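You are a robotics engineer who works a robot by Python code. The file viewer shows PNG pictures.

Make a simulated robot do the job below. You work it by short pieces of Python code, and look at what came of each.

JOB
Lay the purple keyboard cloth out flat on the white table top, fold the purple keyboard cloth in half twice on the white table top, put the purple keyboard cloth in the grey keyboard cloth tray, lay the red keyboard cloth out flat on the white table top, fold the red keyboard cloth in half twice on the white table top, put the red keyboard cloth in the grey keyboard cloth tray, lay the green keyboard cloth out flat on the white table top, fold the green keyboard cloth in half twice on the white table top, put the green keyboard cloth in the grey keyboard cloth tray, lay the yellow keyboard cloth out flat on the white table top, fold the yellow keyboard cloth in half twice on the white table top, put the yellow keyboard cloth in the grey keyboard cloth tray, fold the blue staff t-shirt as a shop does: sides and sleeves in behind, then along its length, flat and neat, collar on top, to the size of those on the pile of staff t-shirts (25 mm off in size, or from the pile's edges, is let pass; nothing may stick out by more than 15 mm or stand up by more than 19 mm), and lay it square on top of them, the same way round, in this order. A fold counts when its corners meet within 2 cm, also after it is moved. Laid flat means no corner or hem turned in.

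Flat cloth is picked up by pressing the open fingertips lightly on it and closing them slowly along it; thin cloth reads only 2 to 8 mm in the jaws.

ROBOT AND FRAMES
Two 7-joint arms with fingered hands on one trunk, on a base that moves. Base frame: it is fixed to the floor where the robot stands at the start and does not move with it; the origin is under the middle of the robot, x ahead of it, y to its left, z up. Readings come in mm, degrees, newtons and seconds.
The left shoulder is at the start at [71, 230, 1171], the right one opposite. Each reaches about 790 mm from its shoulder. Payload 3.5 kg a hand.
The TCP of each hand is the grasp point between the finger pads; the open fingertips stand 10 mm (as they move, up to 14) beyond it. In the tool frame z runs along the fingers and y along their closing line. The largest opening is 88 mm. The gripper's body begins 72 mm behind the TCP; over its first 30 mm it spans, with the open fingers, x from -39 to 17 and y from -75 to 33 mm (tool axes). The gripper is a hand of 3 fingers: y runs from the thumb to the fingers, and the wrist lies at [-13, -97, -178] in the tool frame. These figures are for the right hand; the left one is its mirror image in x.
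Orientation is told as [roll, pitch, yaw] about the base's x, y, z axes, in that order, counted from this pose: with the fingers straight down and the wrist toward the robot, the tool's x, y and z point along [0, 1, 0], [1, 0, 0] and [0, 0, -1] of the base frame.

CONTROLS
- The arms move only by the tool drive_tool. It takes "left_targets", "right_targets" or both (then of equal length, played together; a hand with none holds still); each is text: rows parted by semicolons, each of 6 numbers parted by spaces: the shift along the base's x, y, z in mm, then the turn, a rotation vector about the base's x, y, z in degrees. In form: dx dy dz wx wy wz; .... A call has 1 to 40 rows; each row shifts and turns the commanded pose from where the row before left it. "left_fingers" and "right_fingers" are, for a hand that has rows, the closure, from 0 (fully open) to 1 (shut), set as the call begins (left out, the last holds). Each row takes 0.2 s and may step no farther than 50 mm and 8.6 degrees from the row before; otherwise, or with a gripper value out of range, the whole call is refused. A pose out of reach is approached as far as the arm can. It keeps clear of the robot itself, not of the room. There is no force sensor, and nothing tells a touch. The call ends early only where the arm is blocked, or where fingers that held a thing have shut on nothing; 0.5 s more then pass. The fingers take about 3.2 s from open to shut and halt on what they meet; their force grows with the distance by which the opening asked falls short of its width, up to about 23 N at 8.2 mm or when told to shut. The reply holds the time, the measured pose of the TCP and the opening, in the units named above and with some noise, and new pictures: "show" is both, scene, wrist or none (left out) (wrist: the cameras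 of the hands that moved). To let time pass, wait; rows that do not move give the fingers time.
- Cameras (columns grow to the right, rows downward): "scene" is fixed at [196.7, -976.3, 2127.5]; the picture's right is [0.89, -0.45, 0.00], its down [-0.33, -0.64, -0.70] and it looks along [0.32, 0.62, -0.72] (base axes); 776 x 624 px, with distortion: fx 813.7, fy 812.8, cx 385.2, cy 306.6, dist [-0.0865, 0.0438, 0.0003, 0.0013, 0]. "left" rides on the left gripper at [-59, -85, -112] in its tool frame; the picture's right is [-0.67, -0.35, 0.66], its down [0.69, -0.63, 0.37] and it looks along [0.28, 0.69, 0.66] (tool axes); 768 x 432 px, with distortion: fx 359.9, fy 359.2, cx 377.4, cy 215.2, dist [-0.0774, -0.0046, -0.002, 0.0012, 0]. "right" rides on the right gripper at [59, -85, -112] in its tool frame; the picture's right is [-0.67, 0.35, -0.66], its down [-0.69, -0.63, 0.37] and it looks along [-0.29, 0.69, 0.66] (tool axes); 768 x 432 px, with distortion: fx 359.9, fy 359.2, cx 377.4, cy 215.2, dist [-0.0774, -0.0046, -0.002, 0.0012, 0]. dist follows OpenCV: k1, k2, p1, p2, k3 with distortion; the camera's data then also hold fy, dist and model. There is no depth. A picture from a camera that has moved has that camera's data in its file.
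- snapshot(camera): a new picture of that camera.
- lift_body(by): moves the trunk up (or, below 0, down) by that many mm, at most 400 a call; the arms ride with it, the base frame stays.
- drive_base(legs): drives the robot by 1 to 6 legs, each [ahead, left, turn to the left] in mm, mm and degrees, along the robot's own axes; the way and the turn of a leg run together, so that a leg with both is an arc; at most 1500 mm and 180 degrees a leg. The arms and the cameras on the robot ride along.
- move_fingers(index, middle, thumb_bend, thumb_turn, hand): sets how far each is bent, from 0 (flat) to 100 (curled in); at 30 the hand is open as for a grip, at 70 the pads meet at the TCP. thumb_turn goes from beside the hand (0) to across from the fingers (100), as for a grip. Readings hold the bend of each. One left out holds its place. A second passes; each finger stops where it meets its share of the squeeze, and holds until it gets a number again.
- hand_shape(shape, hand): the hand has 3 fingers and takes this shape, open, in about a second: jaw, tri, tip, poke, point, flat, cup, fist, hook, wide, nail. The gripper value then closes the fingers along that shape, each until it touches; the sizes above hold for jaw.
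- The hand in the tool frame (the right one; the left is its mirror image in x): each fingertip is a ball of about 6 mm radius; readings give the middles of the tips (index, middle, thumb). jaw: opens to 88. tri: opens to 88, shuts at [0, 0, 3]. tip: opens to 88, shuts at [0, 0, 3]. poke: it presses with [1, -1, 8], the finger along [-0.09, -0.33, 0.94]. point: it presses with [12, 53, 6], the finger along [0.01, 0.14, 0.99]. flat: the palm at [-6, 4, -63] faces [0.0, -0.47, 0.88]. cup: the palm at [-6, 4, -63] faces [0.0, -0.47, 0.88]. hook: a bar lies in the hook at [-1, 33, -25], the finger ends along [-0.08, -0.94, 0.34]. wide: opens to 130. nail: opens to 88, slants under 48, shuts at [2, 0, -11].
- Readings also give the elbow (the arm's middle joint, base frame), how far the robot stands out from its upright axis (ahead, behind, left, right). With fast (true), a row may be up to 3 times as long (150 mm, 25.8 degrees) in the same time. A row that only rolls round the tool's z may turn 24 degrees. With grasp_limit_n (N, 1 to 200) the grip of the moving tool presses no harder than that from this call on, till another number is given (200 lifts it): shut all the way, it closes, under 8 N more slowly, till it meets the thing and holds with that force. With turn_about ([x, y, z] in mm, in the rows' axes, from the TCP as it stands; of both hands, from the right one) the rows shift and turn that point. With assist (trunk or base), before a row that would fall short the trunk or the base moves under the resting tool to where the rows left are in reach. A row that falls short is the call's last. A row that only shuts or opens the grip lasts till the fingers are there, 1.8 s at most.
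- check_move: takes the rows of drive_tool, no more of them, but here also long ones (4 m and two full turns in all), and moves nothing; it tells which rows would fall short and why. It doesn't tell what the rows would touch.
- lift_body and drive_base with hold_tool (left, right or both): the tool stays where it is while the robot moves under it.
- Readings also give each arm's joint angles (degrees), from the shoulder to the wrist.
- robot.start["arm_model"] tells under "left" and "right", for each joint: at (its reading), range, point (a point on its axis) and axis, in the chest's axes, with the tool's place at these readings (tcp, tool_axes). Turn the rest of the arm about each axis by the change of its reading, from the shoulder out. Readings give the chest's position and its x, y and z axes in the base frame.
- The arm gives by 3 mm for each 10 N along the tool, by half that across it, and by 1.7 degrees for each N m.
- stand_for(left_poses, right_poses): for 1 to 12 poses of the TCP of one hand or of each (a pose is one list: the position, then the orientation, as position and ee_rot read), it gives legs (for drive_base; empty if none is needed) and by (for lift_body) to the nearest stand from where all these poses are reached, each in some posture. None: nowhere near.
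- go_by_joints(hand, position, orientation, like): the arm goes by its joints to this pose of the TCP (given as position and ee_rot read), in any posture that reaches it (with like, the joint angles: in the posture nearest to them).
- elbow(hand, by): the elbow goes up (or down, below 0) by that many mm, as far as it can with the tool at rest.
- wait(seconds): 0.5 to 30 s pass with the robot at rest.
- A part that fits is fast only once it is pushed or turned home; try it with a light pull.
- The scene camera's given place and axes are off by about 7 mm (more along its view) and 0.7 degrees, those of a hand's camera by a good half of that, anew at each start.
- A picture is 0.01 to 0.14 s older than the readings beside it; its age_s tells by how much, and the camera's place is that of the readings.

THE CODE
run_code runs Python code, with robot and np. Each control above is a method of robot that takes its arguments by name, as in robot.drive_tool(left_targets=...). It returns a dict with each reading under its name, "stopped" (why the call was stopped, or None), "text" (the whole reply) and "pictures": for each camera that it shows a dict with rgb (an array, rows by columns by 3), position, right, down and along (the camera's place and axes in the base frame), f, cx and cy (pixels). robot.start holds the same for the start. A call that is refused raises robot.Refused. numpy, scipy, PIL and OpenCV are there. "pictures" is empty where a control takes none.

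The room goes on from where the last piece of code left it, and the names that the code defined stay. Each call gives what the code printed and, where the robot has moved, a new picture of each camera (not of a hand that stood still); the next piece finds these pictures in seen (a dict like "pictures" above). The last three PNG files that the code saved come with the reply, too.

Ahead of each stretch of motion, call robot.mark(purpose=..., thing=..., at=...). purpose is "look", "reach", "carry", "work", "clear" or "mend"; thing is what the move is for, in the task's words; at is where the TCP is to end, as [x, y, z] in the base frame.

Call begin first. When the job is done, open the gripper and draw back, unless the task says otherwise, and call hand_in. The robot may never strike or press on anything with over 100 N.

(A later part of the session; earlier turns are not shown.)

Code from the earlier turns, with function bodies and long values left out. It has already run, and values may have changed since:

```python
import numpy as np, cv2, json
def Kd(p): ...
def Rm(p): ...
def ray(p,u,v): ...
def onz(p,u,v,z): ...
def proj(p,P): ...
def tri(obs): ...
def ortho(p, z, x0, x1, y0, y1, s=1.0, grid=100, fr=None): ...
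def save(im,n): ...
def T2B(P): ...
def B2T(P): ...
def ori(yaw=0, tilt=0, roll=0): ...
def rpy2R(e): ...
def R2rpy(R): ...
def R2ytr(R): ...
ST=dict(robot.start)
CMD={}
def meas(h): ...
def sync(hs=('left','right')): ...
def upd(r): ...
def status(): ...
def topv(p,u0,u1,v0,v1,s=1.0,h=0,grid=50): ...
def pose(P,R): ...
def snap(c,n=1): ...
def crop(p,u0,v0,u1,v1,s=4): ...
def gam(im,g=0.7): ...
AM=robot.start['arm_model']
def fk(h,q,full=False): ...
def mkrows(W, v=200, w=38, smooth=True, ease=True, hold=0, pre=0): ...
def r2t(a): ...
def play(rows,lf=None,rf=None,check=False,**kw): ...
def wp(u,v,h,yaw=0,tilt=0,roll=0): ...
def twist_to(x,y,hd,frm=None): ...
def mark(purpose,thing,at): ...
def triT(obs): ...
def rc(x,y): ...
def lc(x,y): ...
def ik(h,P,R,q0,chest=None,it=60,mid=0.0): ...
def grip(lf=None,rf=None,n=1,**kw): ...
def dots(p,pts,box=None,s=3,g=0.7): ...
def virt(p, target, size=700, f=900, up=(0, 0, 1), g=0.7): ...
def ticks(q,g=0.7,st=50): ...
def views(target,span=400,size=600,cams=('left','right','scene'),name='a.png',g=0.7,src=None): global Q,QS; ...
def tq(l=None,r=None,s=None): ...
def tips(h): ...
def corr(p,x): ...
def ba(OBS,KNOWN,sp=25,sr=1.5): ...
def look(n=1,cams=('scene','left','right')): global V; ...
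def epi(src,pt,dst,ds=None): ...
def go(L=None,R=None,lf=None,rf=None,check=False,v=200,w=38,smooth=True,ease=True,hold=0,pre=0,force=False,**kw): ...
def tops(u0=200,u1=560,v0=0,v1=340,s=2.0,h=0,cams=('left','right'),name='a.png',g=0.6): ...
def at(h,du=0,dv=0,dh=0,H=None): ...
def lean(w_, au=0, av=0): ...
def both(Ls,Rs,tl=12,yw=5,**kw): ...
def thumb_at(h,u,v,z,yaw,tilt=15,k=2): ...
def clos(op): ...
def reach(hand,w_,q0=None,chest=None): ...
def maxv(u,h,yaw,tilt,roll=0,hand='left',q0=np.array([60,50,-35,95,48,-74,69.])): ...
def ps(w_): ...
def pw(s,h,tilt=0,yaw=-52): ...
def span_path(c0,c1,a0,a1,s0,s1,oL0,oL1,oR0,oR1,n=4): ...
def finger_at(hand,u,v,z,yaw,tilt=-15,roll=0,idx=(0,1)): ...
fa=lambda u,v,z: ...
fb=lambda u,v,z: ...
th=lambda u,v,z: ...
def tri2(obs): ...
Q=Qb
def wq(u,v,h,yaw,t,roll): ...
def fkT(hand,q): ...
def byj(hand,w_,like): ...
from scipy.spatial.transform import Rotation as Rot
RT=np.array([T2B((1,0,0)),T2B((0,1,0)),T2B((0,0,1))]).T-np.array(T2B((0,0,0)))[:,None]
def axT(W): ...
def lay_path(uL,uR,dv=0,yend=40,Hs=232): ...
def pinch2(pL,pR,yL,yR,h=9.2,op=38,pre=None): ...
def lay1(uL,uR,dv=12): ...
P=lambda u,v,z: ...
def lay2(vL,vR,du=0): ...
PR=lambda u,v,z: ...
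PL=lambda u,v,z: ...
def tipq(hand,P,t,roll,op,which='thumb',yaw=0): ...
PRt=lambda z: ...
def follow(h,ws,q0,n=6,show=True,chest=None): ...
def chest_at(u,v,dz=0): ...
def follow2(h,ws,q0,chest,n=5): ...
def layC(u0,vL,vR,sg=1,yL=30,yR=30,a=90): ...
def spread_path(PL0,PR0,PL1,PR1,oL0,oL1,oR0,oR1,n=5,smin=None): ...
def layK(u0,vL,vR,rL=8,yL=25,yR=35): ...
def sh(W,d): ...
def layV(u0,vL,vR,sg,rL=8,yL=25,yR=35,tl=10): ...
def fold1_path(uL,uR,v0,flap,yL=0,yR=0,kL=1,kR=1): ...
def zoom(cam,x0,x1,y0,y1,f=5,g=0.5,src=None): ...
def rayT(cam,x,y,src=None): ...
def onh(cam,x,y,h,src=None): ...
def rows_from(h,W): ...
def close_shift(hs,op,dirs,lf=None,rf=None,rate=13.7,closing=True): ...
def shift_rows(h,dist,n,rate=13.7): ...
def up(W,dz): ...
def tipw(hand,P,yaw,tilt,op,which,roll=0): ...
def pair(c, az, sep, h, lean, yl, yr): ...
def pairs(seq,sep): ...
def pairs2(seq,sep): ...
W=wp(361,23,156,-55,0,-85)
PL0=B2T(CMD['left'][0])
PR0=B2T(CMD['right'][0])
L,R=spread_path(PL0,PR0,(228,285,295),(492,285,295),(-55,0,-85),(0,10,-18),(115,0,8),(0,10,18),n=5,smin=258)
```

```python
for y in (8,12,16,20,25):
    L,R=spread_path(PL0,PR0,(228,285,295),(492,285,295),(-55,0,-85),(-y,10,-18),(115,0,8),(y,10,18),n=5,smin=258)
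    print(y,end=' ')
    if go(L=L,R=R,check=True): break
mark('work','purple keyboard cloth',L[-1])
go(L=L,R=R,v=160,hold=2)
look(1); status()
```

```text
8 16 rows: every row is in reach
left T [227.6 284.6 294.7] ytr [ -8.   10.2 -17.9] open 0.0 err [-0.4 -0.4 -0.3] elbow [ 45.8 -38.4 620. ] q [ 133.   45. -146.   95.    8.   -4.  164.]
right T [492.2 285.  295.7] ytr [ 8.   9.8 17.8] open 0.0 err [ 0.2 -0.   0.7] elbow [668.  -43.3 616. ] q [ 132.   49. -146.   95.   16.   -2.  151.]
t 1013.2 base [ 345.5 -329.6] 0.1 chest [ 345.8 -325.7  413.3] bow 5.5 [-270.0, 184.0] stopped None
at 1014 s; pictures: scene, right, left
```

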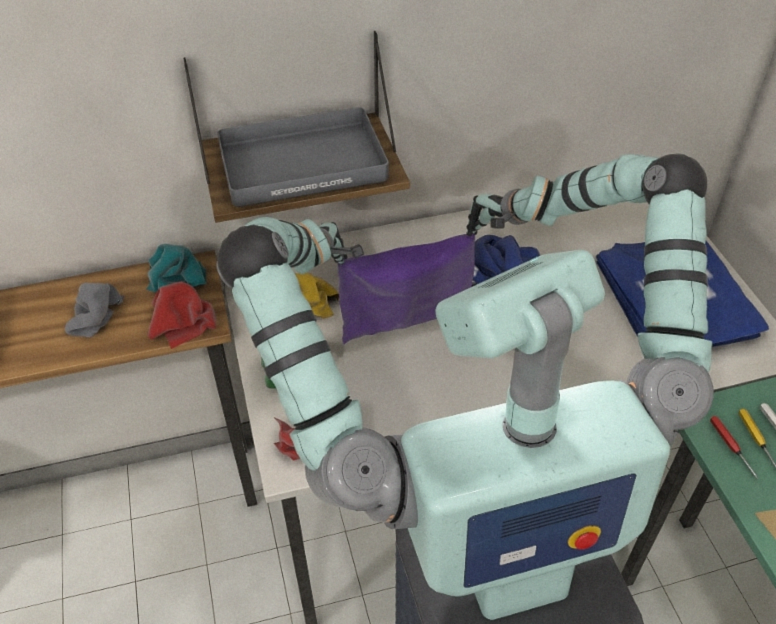

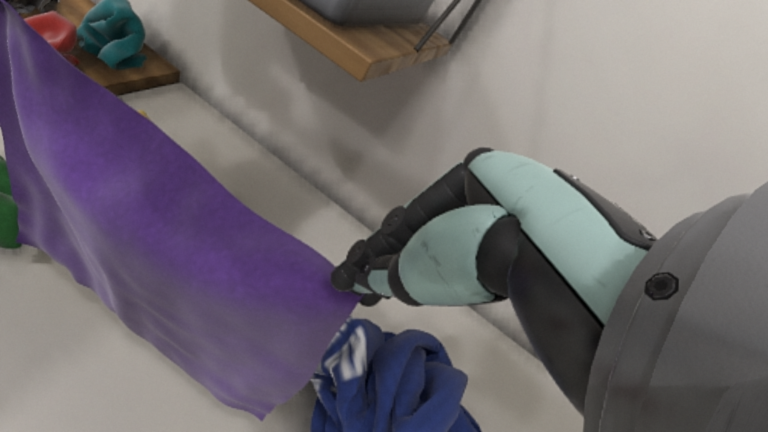

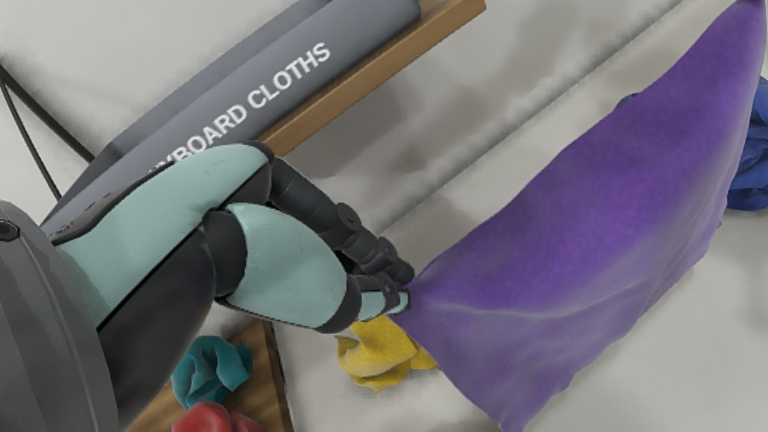

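```python
look(1); views((360,285,190),380)
def lay2(uL,uR,vend=25,hend=15,Hs=232,y0=8,yend=40,t0=10,tend=45):
    k=Hs/232
    prof=[(357,264,0,18),(342,238,0,18),(308,213,3,17),(230,147,12,14),(150,80,24,9),(102,36,34,4),(82,19,40,0)]
    L=[];R=[]
    for v,h,y,r in prof:
        f=y/40
        vv=vend+(v-82)*k; hh=hend+(h-19)*k
        yy=y0+(yend-y0)*f; tt=t0+(tend-t0)*f
        L.append(wp(uL,vv,hh,-yy,tt,-r)); R.append(wp(uR,vv,hh,yy,tt,r))
    return L,R
L,R=lay2(225,495)
go(L=L,R=R,v=130,check=True)
```

```text
17 rows: every row is in reach
at 1015 s; pictures: scene, a.png
```

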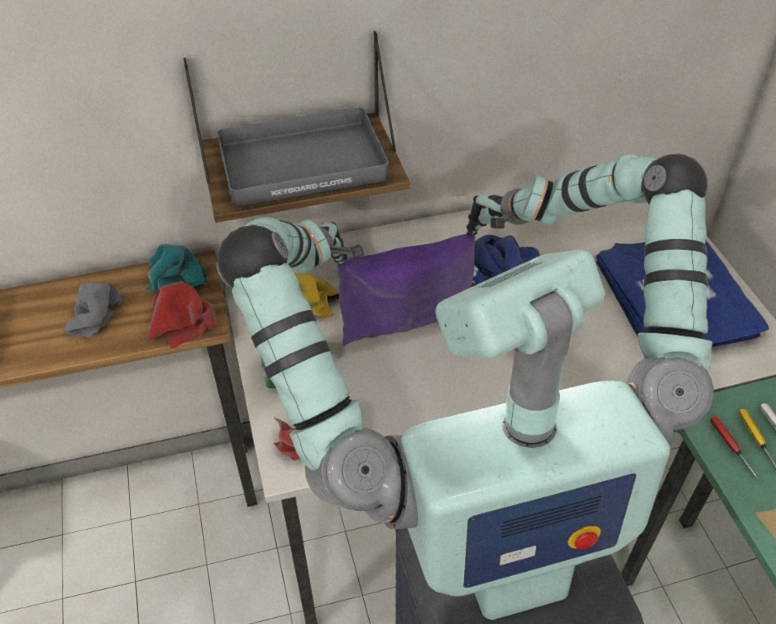

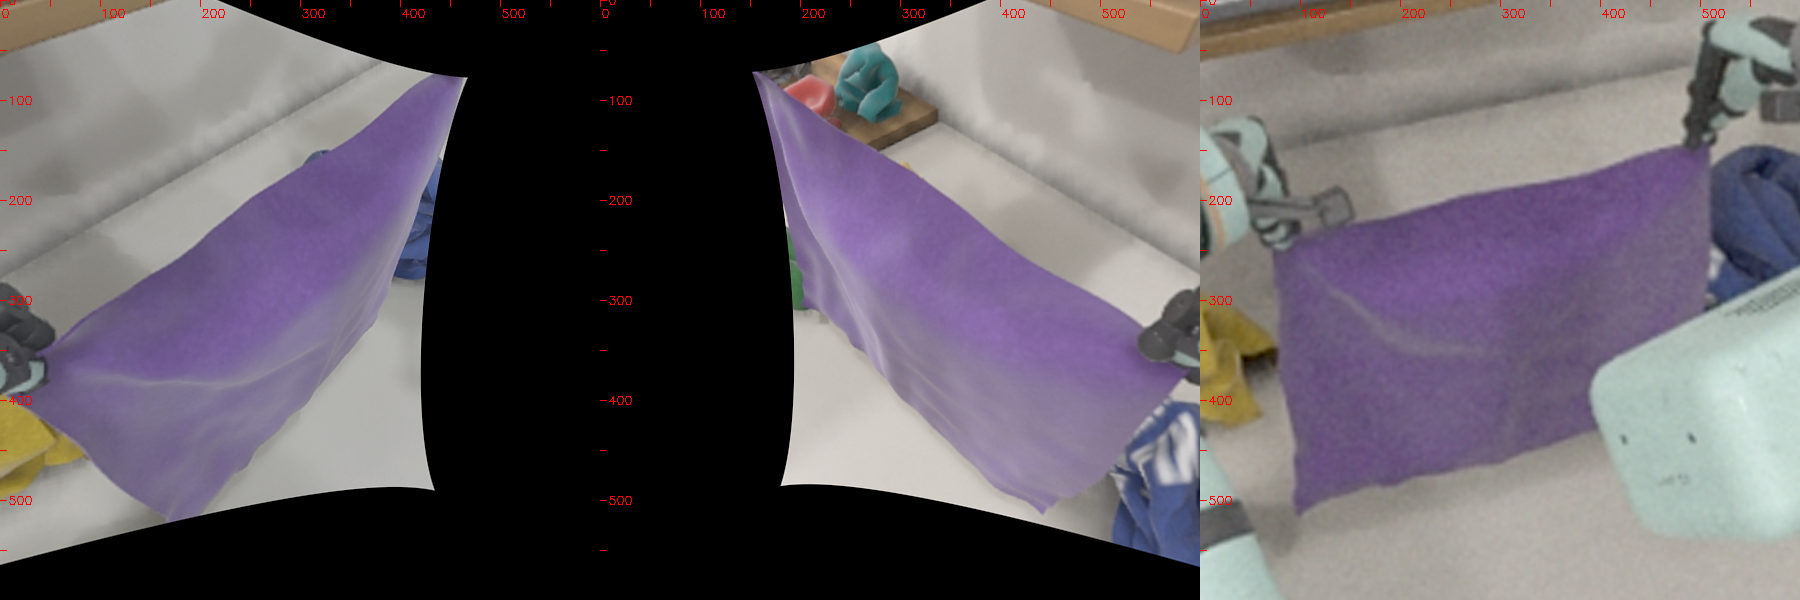

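```python
L,R=lay2(224,496,vend=22,hend=15)
mark('work','purple keyboard cloth',L[-1])
go(L=L,R=R,v=130,hold=1)
look(1); status(); tops(170,560,-40,320,2.0)
```

```text
left T [223.6  20.2  14.7] ytr [-40.1  44.9   0.2] open 0.0 err [-0.4 -1.8 -0.3] elbow [-100.6  -95.6  288. ] q [  52.   55. -116.  112.  -55.  -76.  155.]
right T [496.4  21.2  15.6] ytr [40.5 44.8 -0.3] open 0.0 err [ 0.4 -0.8  0.6] elbow [ 809.6 -109.8  300. ] q [  50.   60. -115.  112.  -61.  -73.  159.]
t 1019.2 base [ 345.5 -329.6] 0.1 chest [ 345.7 -327.2  413.3] bow 5.4 [-269.0, 185.0] stopped None
at 1019 s; pictures: scene, right, left, a.png
```

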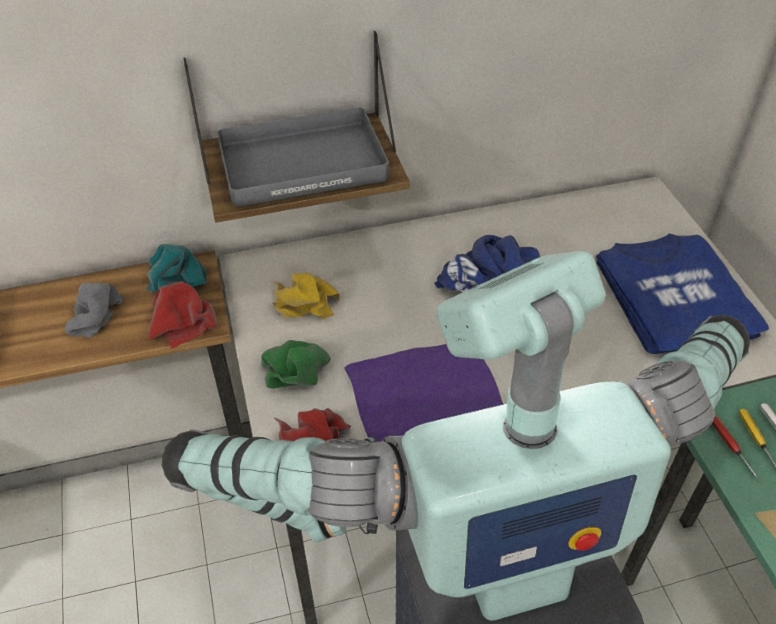

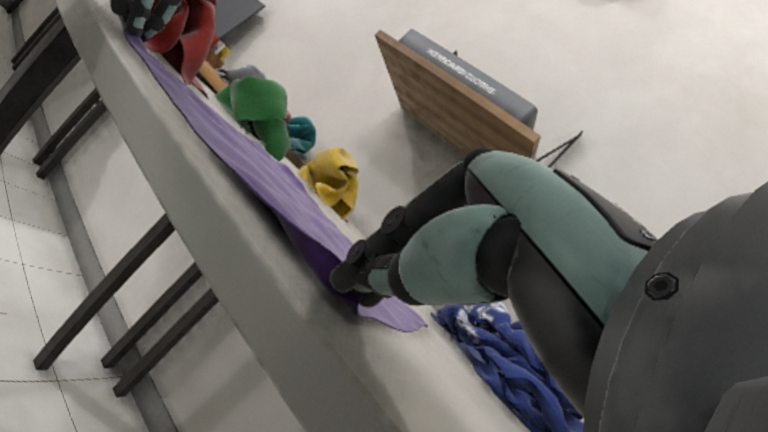

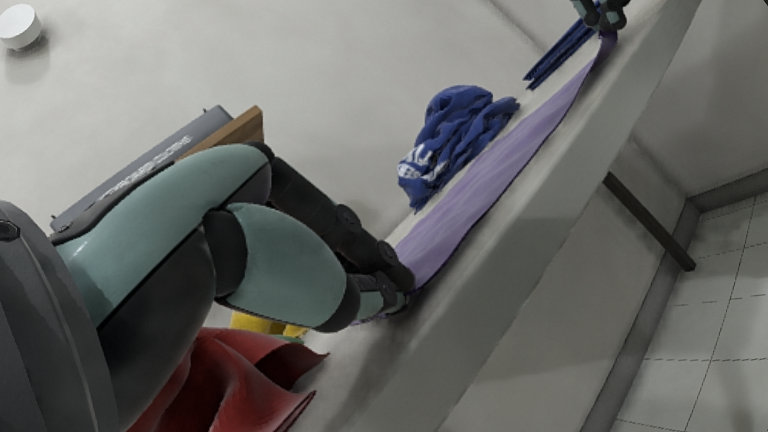

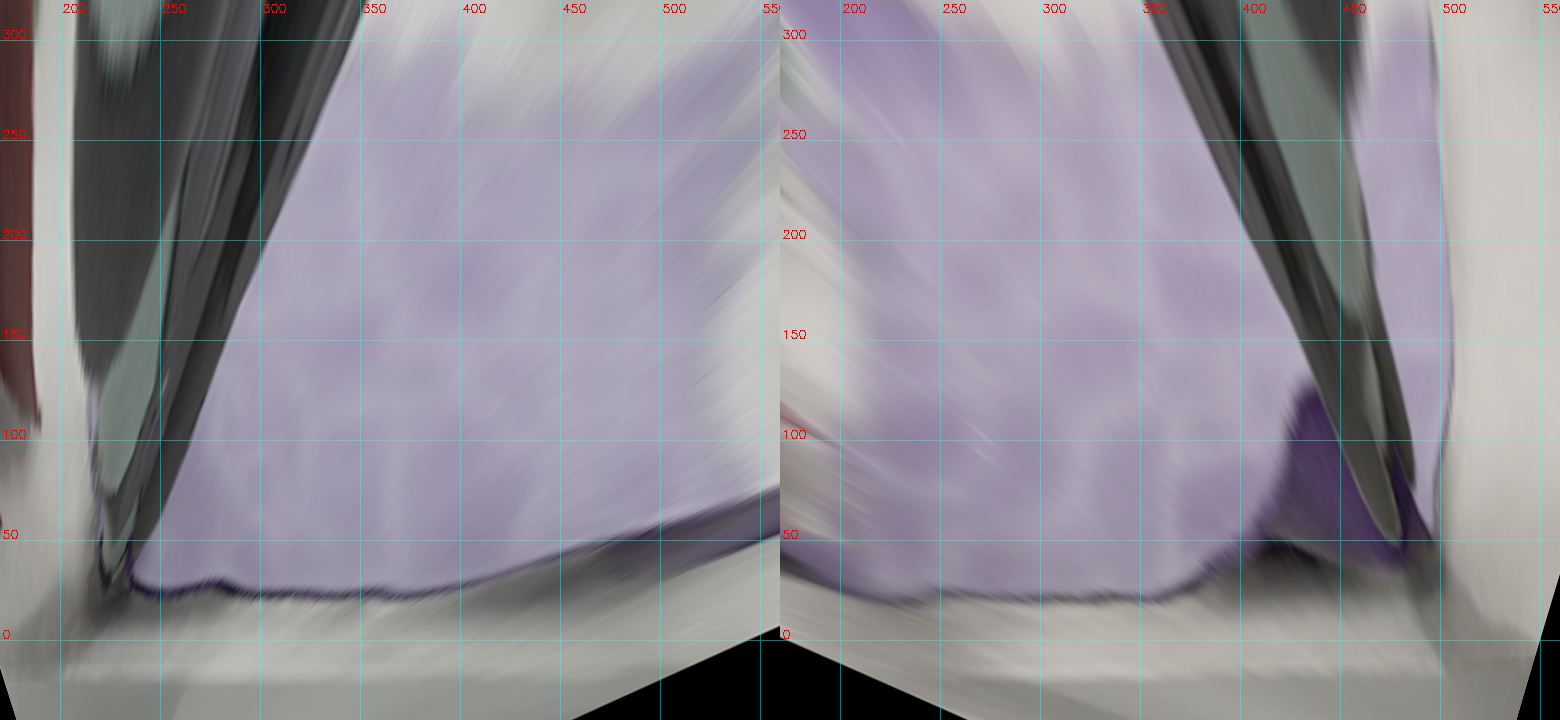

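```python
look(2); views((485,25,15),120,cams=('left','right'),size=750); 
views((235,25,15),120,cams=('left','right'),size=750,name='b.png')
tops(170,560,-40,320,2.0,cams=('scene',),name='c.png')
```

```text
at 1019 s; pictures: a.png, b.png, c.png
```

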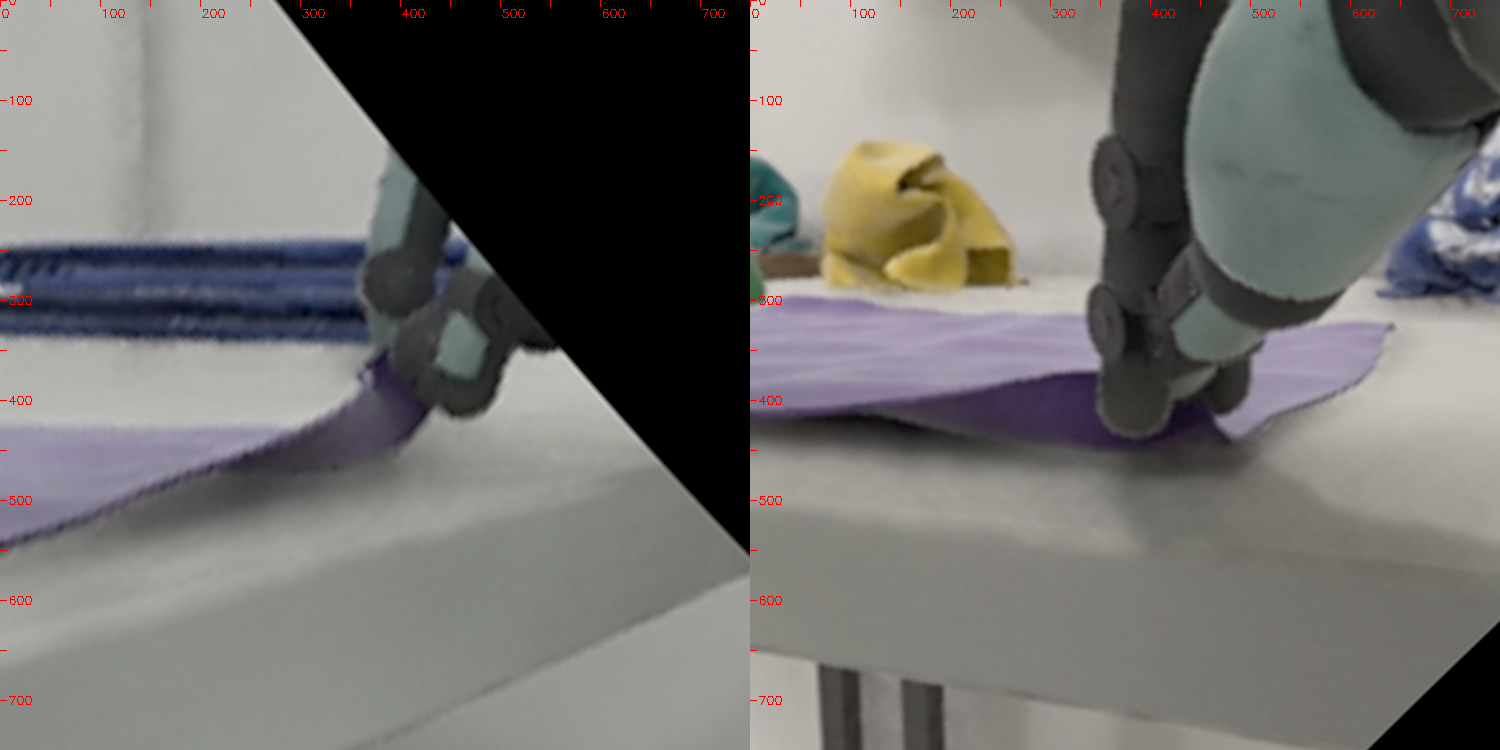

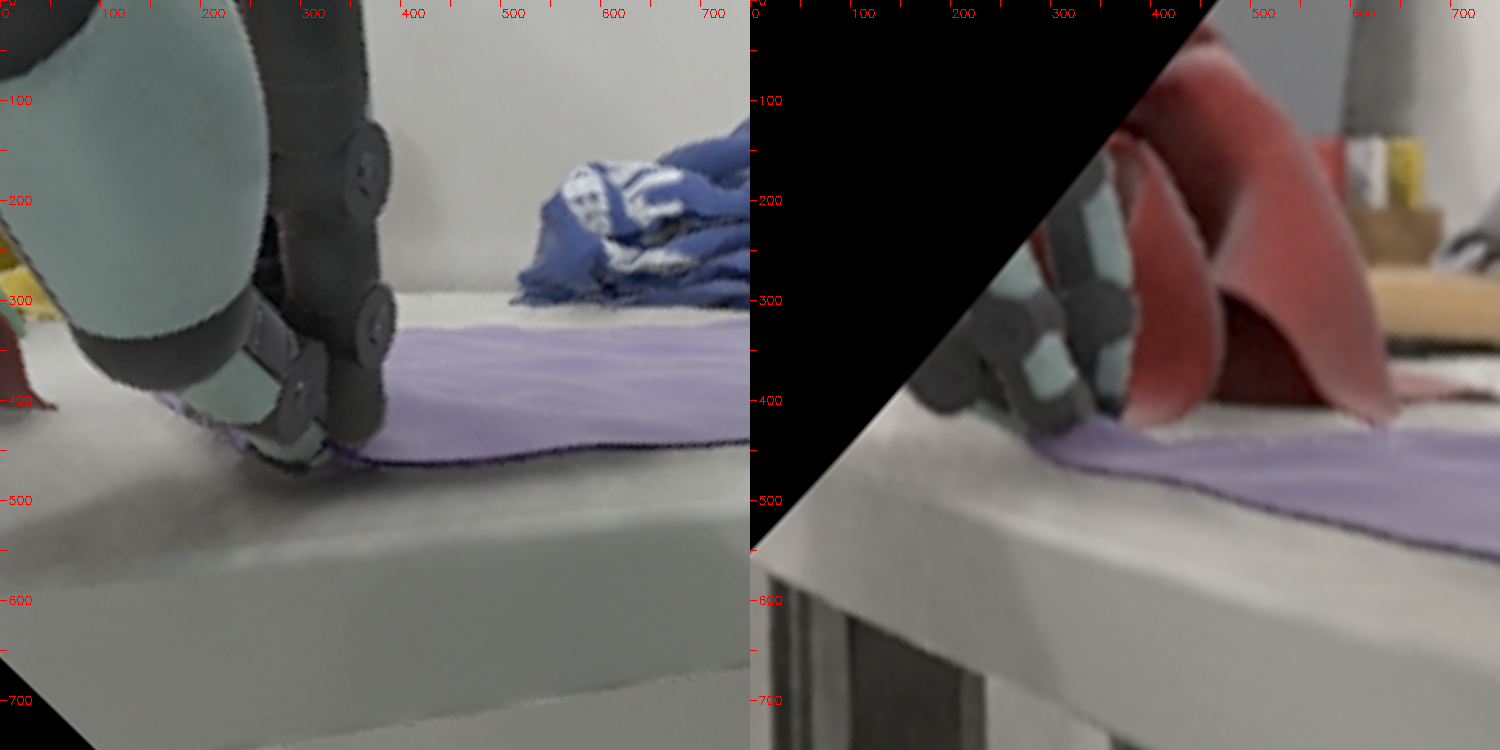

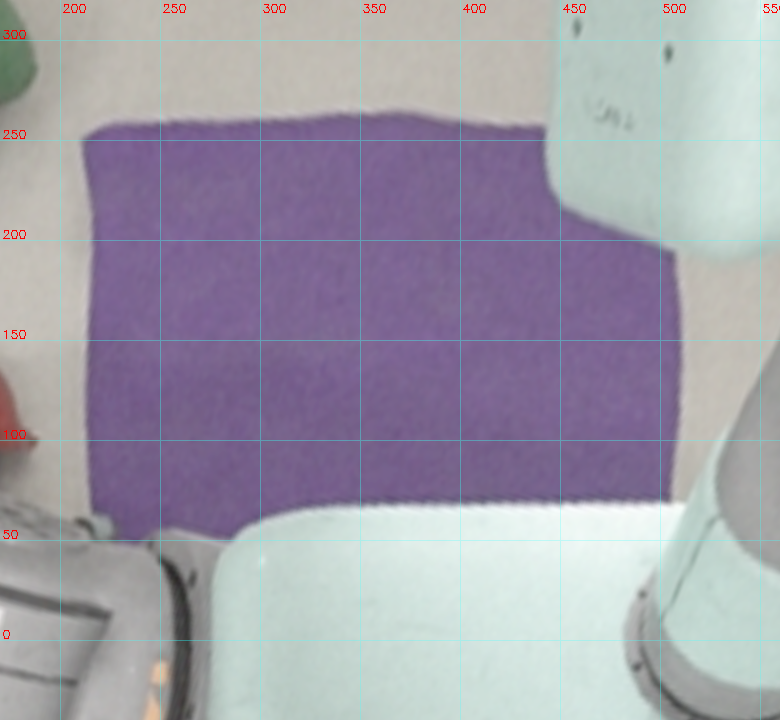

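```python
print(AM['left']['range'])
def rotu(R_,a): return Rot.from_rotvec(np.radians(a)*RT[:,0]).as_matrix()@R_
def foldpath(P0,R0_,P1,ang=-100,extra=18,fr=(0.12,0.3,0.5,0.7,0.88,1.0)):
    P0=np.array(P0,float);P1=np.array(P1,float); Lx=P1[1]-P0[1]; out=[]
    for f in fr:
        s=f*Lx
        hb=P0[2]+(P1[2]-P0[2])*f
        if f<=0.5: hh=hb+s*0.95
        else: hh=hb+min(Lx*0.475,(Lx-s)+extra*min(1,(1-f)/0.15)*0.6)
        out.append((T2B([P0[0]+(P1[0]-P0[0])*f,P0[1]+s,hh]),rotu(R0_,ang*f)))
    return out
qL=np.array(ST['left_joint angles']); qR=np.array(ST['right_joint angles'])
for bv,dz in((-330,0),(-280,0),(-240,0),(-240,-80),(-280,-120),(-200,0)):
    for ang in(-100,-80):
        W=[CMD['left']]+foldpath(B2T(CMD['left'][0]),CMD['left'][1],(222,243,16),ang)
        o=follow2('left',W,qL,chest_at(355,bv,dz))
        print(bv,dz,ang,[e for _,e in o],o[0][0],o[-1][0])
```

```text
[[-66.0, 170.0], [-23.0, 147.0], [-147.0, 147.0], [2.0, 144.0], [-164.0, 164.0], [-164.0, 164.0], [-172.0, 172.0]]
-330 0 -100 [np.float64(0.3), np.float64(0.5), np.float64(0.0), np.float64(0.1), np.float64(0.1), np.float64(0.4), np.float64(50.1)] [  52.   56. -117.  111.  -57.  -75.  158.] [ 72.  23. -98.  19. -51.  85. 148.]
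-330 0 -80 [np.float64(0.3), np.float64(0.4), np.float64(0.0), np.float64(0.1), np.float64(0.1), np.float64(0.2), np.float64(10.1)] [  52.   56. -117.  111.  -57.  -75.  158.] [  71.   20. -100.   11.  -43.   77.  135.]
-280 0 -100 [np.float64(0.0), np.float64(0.0), np.float64(0.0), np.float64(0.0), np.float64(0.0), np.float64(0.2), np.float64(17.1)] [  47.   57. -119.  116.  -58.  -81.  154.] [  72.   23. -109.   20.  -41.   88.  144.]
-280 0 -80 [np.float64(0.0), np.float64(0.4), np.float64(0.0), np.float64(0.0), np.float64(0.1), np.float64(0.1), np.float64(0.2)] [  47.   57. -119.  116.  -58.  -81.  154.] [  75.   36. -108.   48.  -31.   56.  145.]
-240 0 -100 [np.float64(0.3), np.float64(0.0), np.float64(0.0), np.float64(0.0), np.float64(0.0), np.float64(0.1), np.float64(0.1)] [  43.   57. -121.  118.  -60.  -85.  152.] [  76.   28. -123.   36.  -25.   79.  143.]
-240 0 -80 [np.float64(0.3), np.float64(0.5), np.float64(0.0), np.float64(0.0), np.float64(0.0), np.float64(0.0), np.float64(0.1)] [  43.   57. -121.  118.  -60.  -85.  152.] [  78.   43. -113.   66.  -25.   43.  148.]
-240 -80 -100 [np.float64(0.1), np.float64(10.5), np.float64(24.8), np.float64(0.0), np.float64(0.0), np.float64(0.1), np.float64(0.1)] [  50.   66. -123.  136.  -57.  -83.  143.] [  89.   39. -126.   57.  -21.   73.  150.]
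-240 -80 -80 [np.float64(0.1), np.float64(5.2), np.float64(29.9), np.float64(0.0), np.float64(0.1), np.float64(0.0), np.float64(0.0)] [  50.   66. -123.  136.  -57.  -83.  143.] [  90.   51. -118.   79.  -24.   42.  154.]
-280 -120 -100 [np.float64(0.1), np.float64(28.1), np.float64(0.0), np.float64(0.0), np.float64(0.0), np.float64(0.1), np.float64(0.3)] [  59.   72. -121.  141.  -52.  -76.  142.] [  91.   34. -128.   43.  -23.   87.  147.]
-280 -120 -80 [np.float64(0.1), np.float64(25.0), np.float64(10.9), np.float64(0.0), np.float64(0.0), np.float64(0.0), np.float64(0.1)] [  59.   72. -121.  141.  -52.  -76.  142.] [  95.   47. -121.   69.  -22.   52.  151.]
-200 0 -100 [np.float64(0.0), np.float64(0.0), np.float64(0.0), np.float64(0.0), np.float64(0.0), np.float64(0.1), np.float64(0.1)] [  38.   56. -123.  120.  -62.  -89.  149.] [  80.   36. -126.   58.  -18.   64.  147.]
-200 0 -80 [np.float64(0.0), np.float64(0.5), np.float64(0.0), np.float64(0.0), np.float64(0.0), np.float64(0.0), np.float64(0.0)] [  38.   56. -123.  120.  -62.  -89.  149.] [  80.   48. -117.   79.  -21.   33.  149.]
at 1019 s; pictures: none, as the robot has not moved
```

```python
F0={h:(B2T(CMD[h][0]),CMD[h][1].copy()) for h in('left','right')}
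def fp(h,du,s,hh,ang): 
    P,R_=F0[h]; return (T2B([P[0]+du,P[1]+s,hh]),rotu(R_,ang))
L=[fp('left',0,22,40,-10),fp('left',0,62,80,-28),fp('left',0,112,118,-50)]
R=[fp('right',0,22,40,-10),fp('right',0,62,80,-28),fp('right',0,112,118,-50)]
mark('work','purple keyboard cloth',L[-1])
go(L=L,R=R,v=120)
r=upd(robot.drive_base(legs=[[95,-12,0]],hold_tool='both')); print(r['stopped']); 
status(); sync(); look(1); tops(170,560,0,320,2.0)
```

```text
None
left T [225.3 130.5 118. ] ytr [-27.3   2.2 -29.6] open 0.0 err [ 1.3 -3.5 -0. ] elbow [-104.1   19.1  466. ] q [  90.   73. -122.  129.  -14.  -17.  145.]
right T [498.3 130.4 118.5] ytr [27.   2.2 29.7] open 0.0 err [ 2.3 -3.6  0.5] elbow [823.4  14.7 470. ] q [  91.   74. -124.  128.  -18.  -16.  148.]
t 1024.4 base [ 359.3 -235. ] -0.1 chest [ 358.1 -234.5  413.3] bow 5.4 [-269.0, 185.0] stopped None
at 1024 s; pictures: scene, right, left, a.png
```

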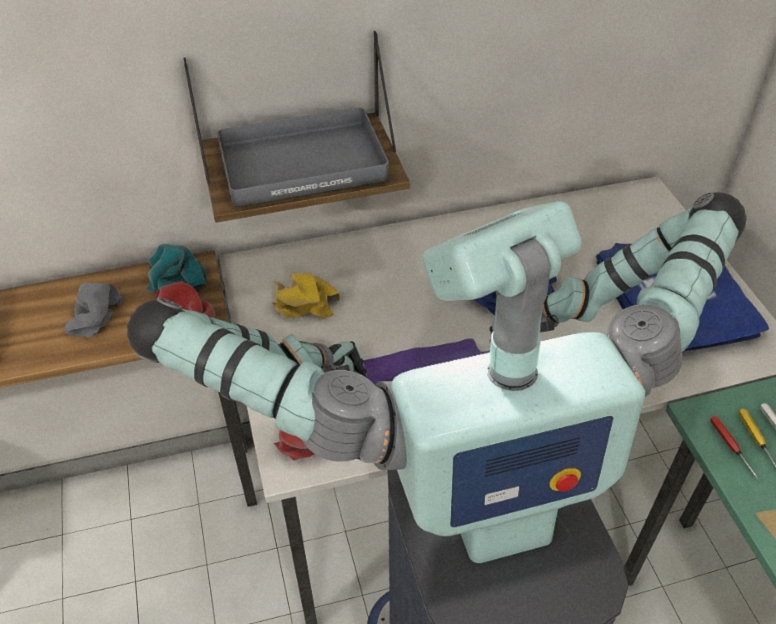

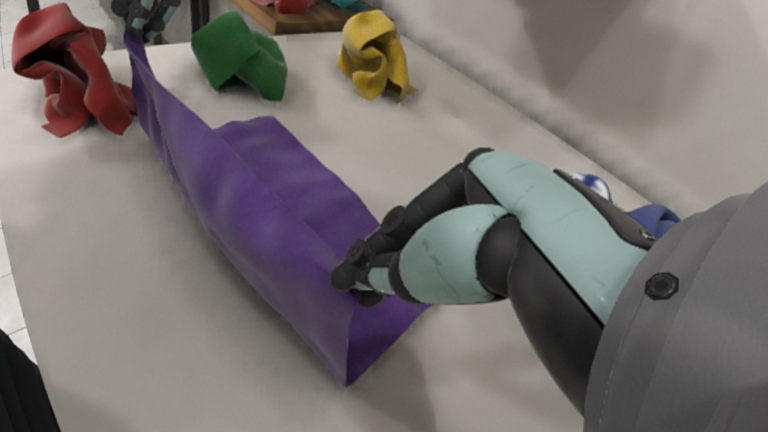

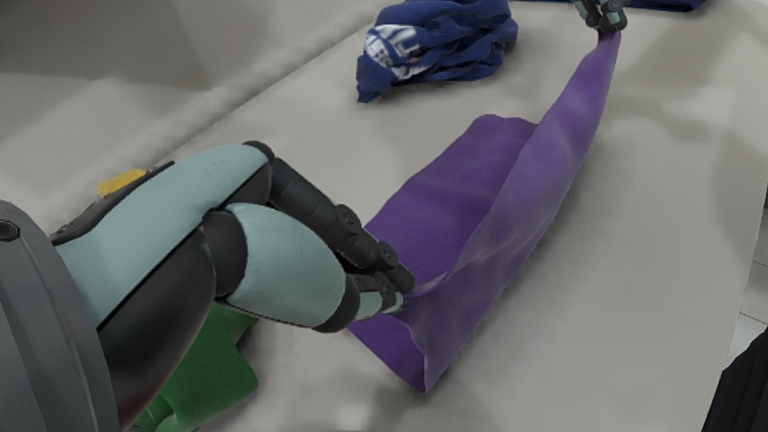

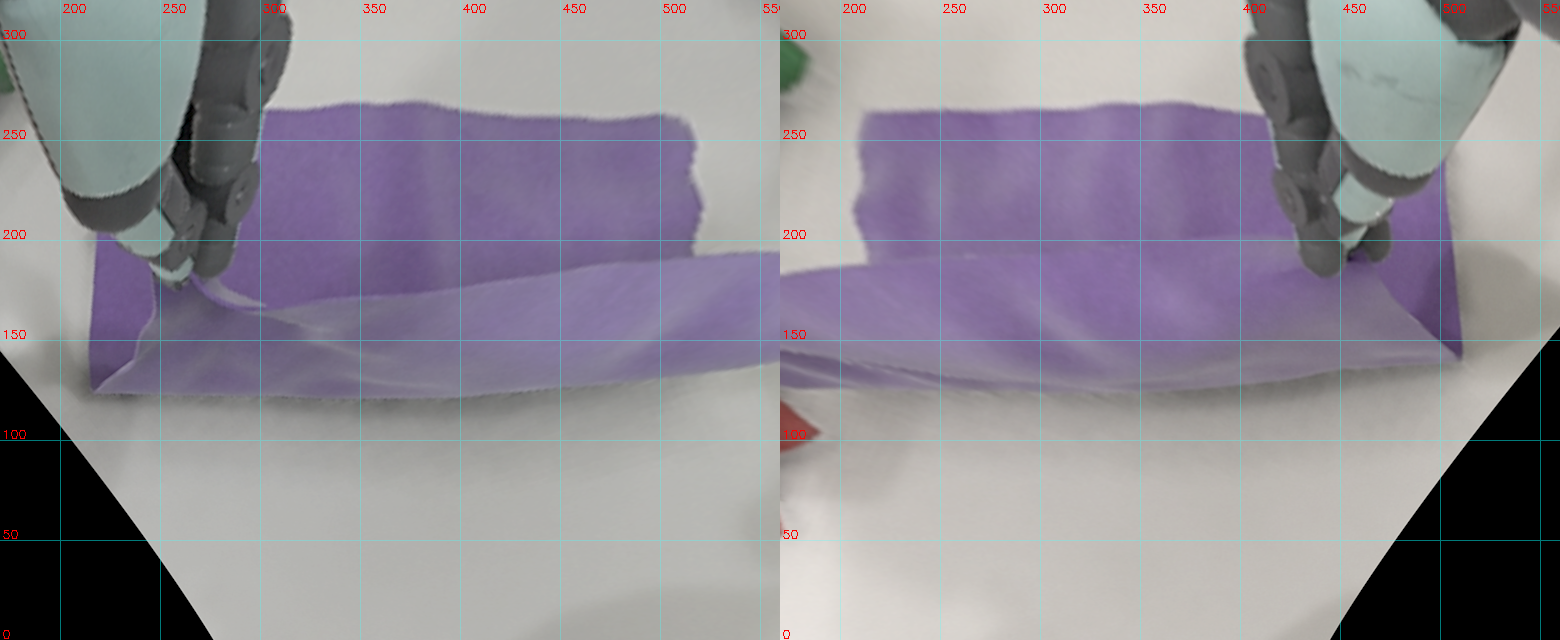

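```python
L=[wp(224,180,88,-8,-20,-22),wp(223,222,48,10,-38,-15)]
R=[wp(498,178,88,18,-18,28),wp(498,220,48,8,-35,25)]
mark('work','purple keyboard cloth',L[-1])
go(L=L,R=R,v=100,hold=1)
look(1); status(); tops(170,560,80,320,2.0)
views((222,240,15),130,cams=('left','right'),size=700,name='b.png'); QL=dict(Q)
views((500,240,15),130,cams=('left','right'),size=700,name='c.png'); QR=dict(Q)
```

```text
left T [222.5 222.   48. ] ytr [ 10.2 -37.9 -14.8] open 0.0 err [-0.5 -0.   0. ] elbow [-33.   79.9 387. ] q [ 78.  51. -96.  91. 105. -58.  90.]
right T [497.4 219.9  47.9] ytr [  7.8 -35.   24.9] open 0.0 err [-0.6 -0.1 -0.1] elbow [652.3 114.8 484. ] q [ 106.   36. -147.   88.   -2.   21.  171.]
t 1028.5 base [ 359.4 -235.1] -0.1 chest [ 357.9 -233.5  413.8] bow 5.5 [-269.0, 185.0] stopped None
at 1028 s; pictures: scene, right, left, a.png, b.png, c.png
```

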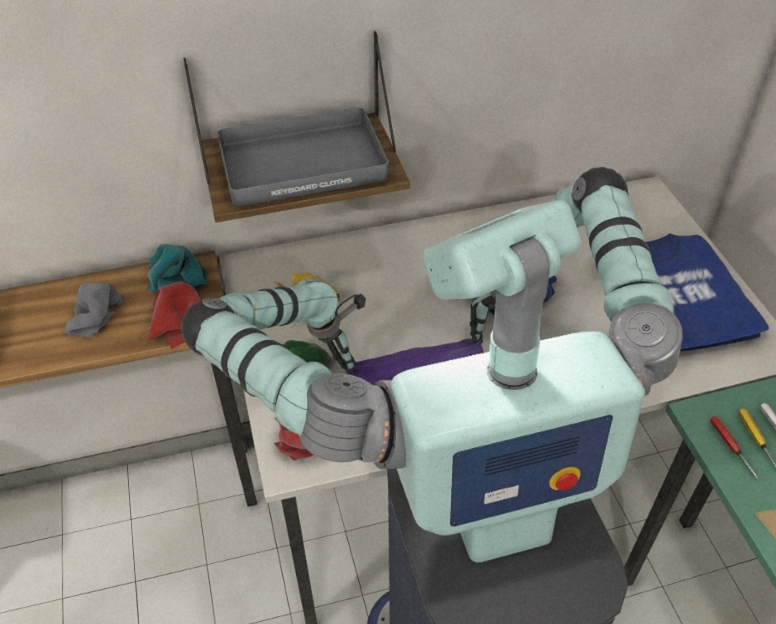

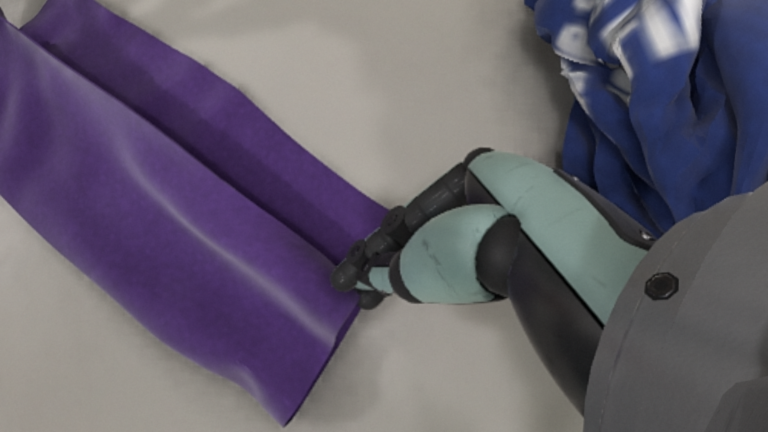

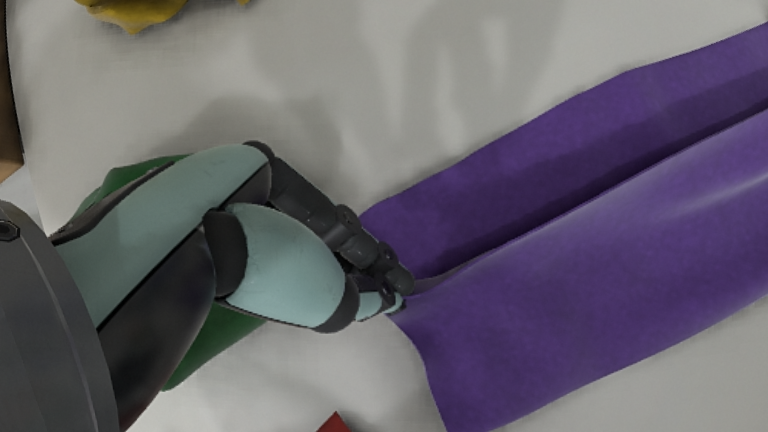

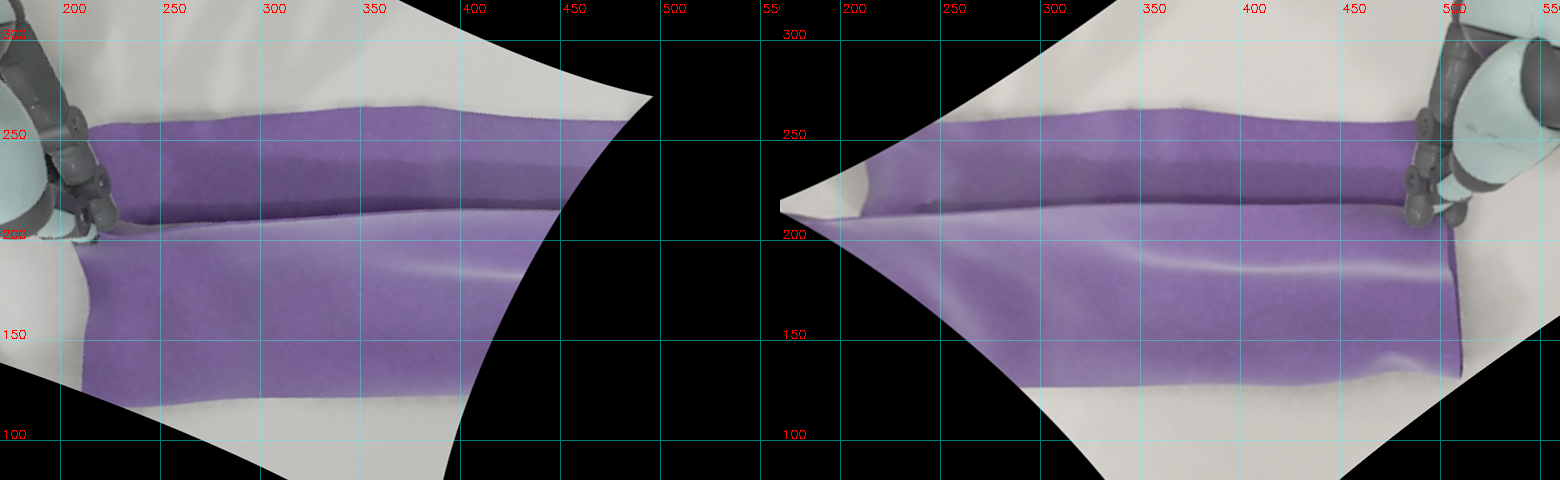

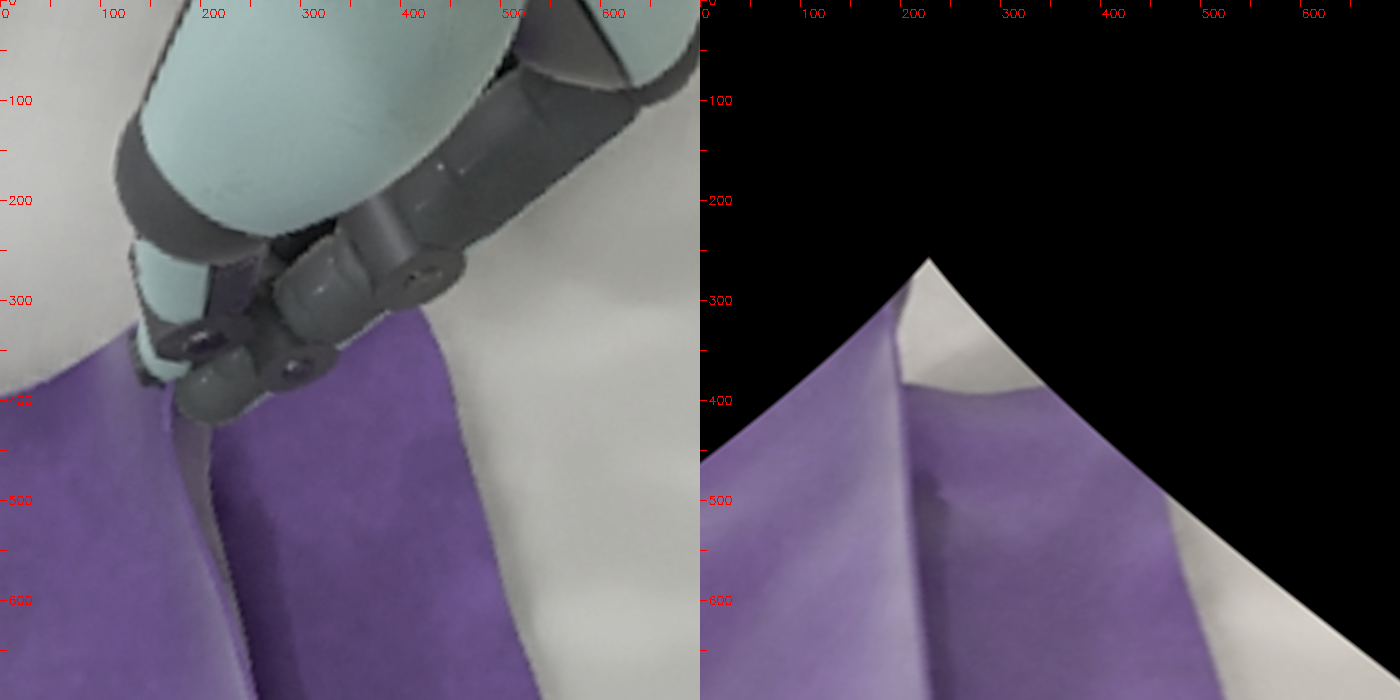

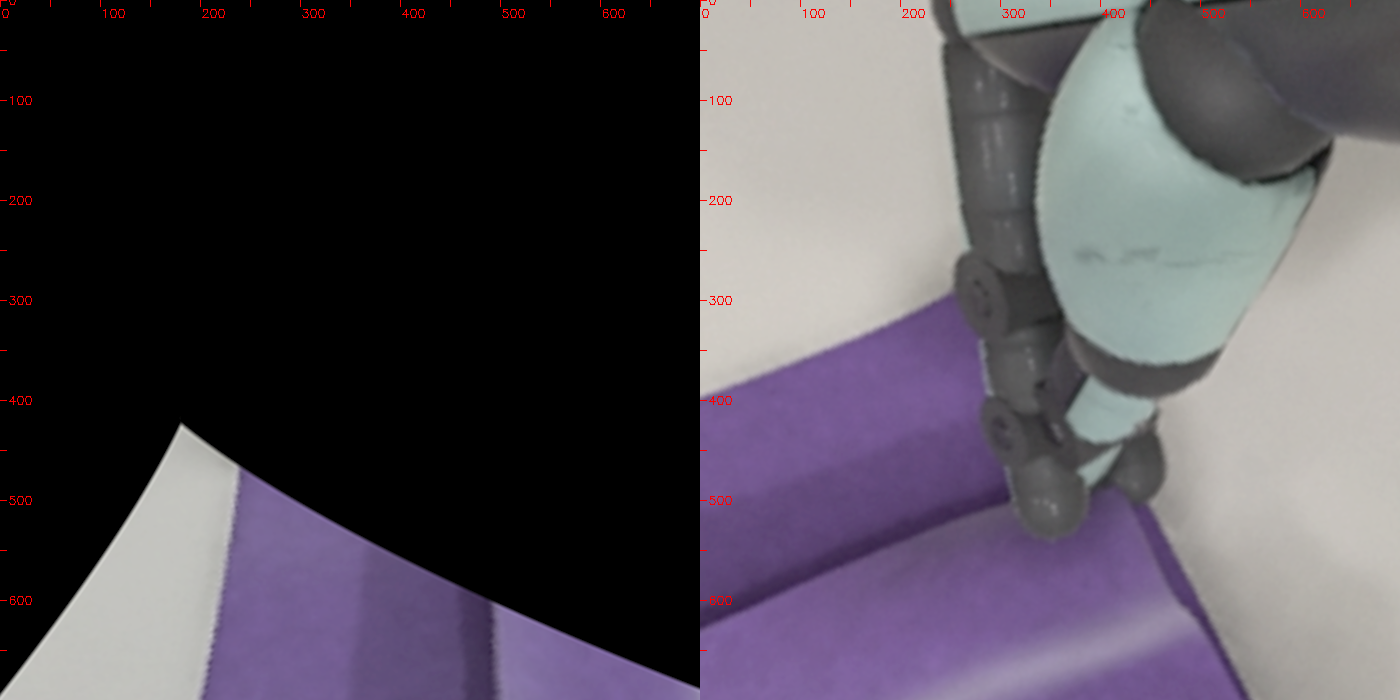

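```python
L=[wp(222,243,28,12,-44,-14),wp(222,250,16,12,-46,-14)]
R=[wp(499,243,28,6,-42,23),wp(499,251,16,6,-44,22)]
go(L=L,R=R,v=60,hold=1)
look(2); status(); tops(170,560,80,320,2.0,h=3)
views((222,245,10),100,cams=('left',),size=700,name='b.png'); QL=dict(Q)
views((500,245,10),100,cams=('right',),size=700,name='c.png'); QR=dict(Q)
```

```text
left T [221.3 250.   15.4] ytr [ 12.  -46.  -13.9] open 0.0 err [-0.7  0.  -0.6] elbow [  4.5  90.8 348. ] q [ 73.  42. -92.  70. 121. -66.  76.]
right T [498.3 250.8  16.5] ytr [  6. -44.  22.] open 0.0 err [-0.7 -0.2  0.5] elbow [620.6 124.6 426. ] q [  97.   26. -147.   65.  -11.   44.  172.]
t 1030.1 base [ 359.4 -235.1] -0.1 chest [ 357.8 -233.7  413.4] bow 5.5 [-269.0, 185.0] stopped None
at 1030 s; pictures: scene, right, left, a.png, b.png, c.png
```

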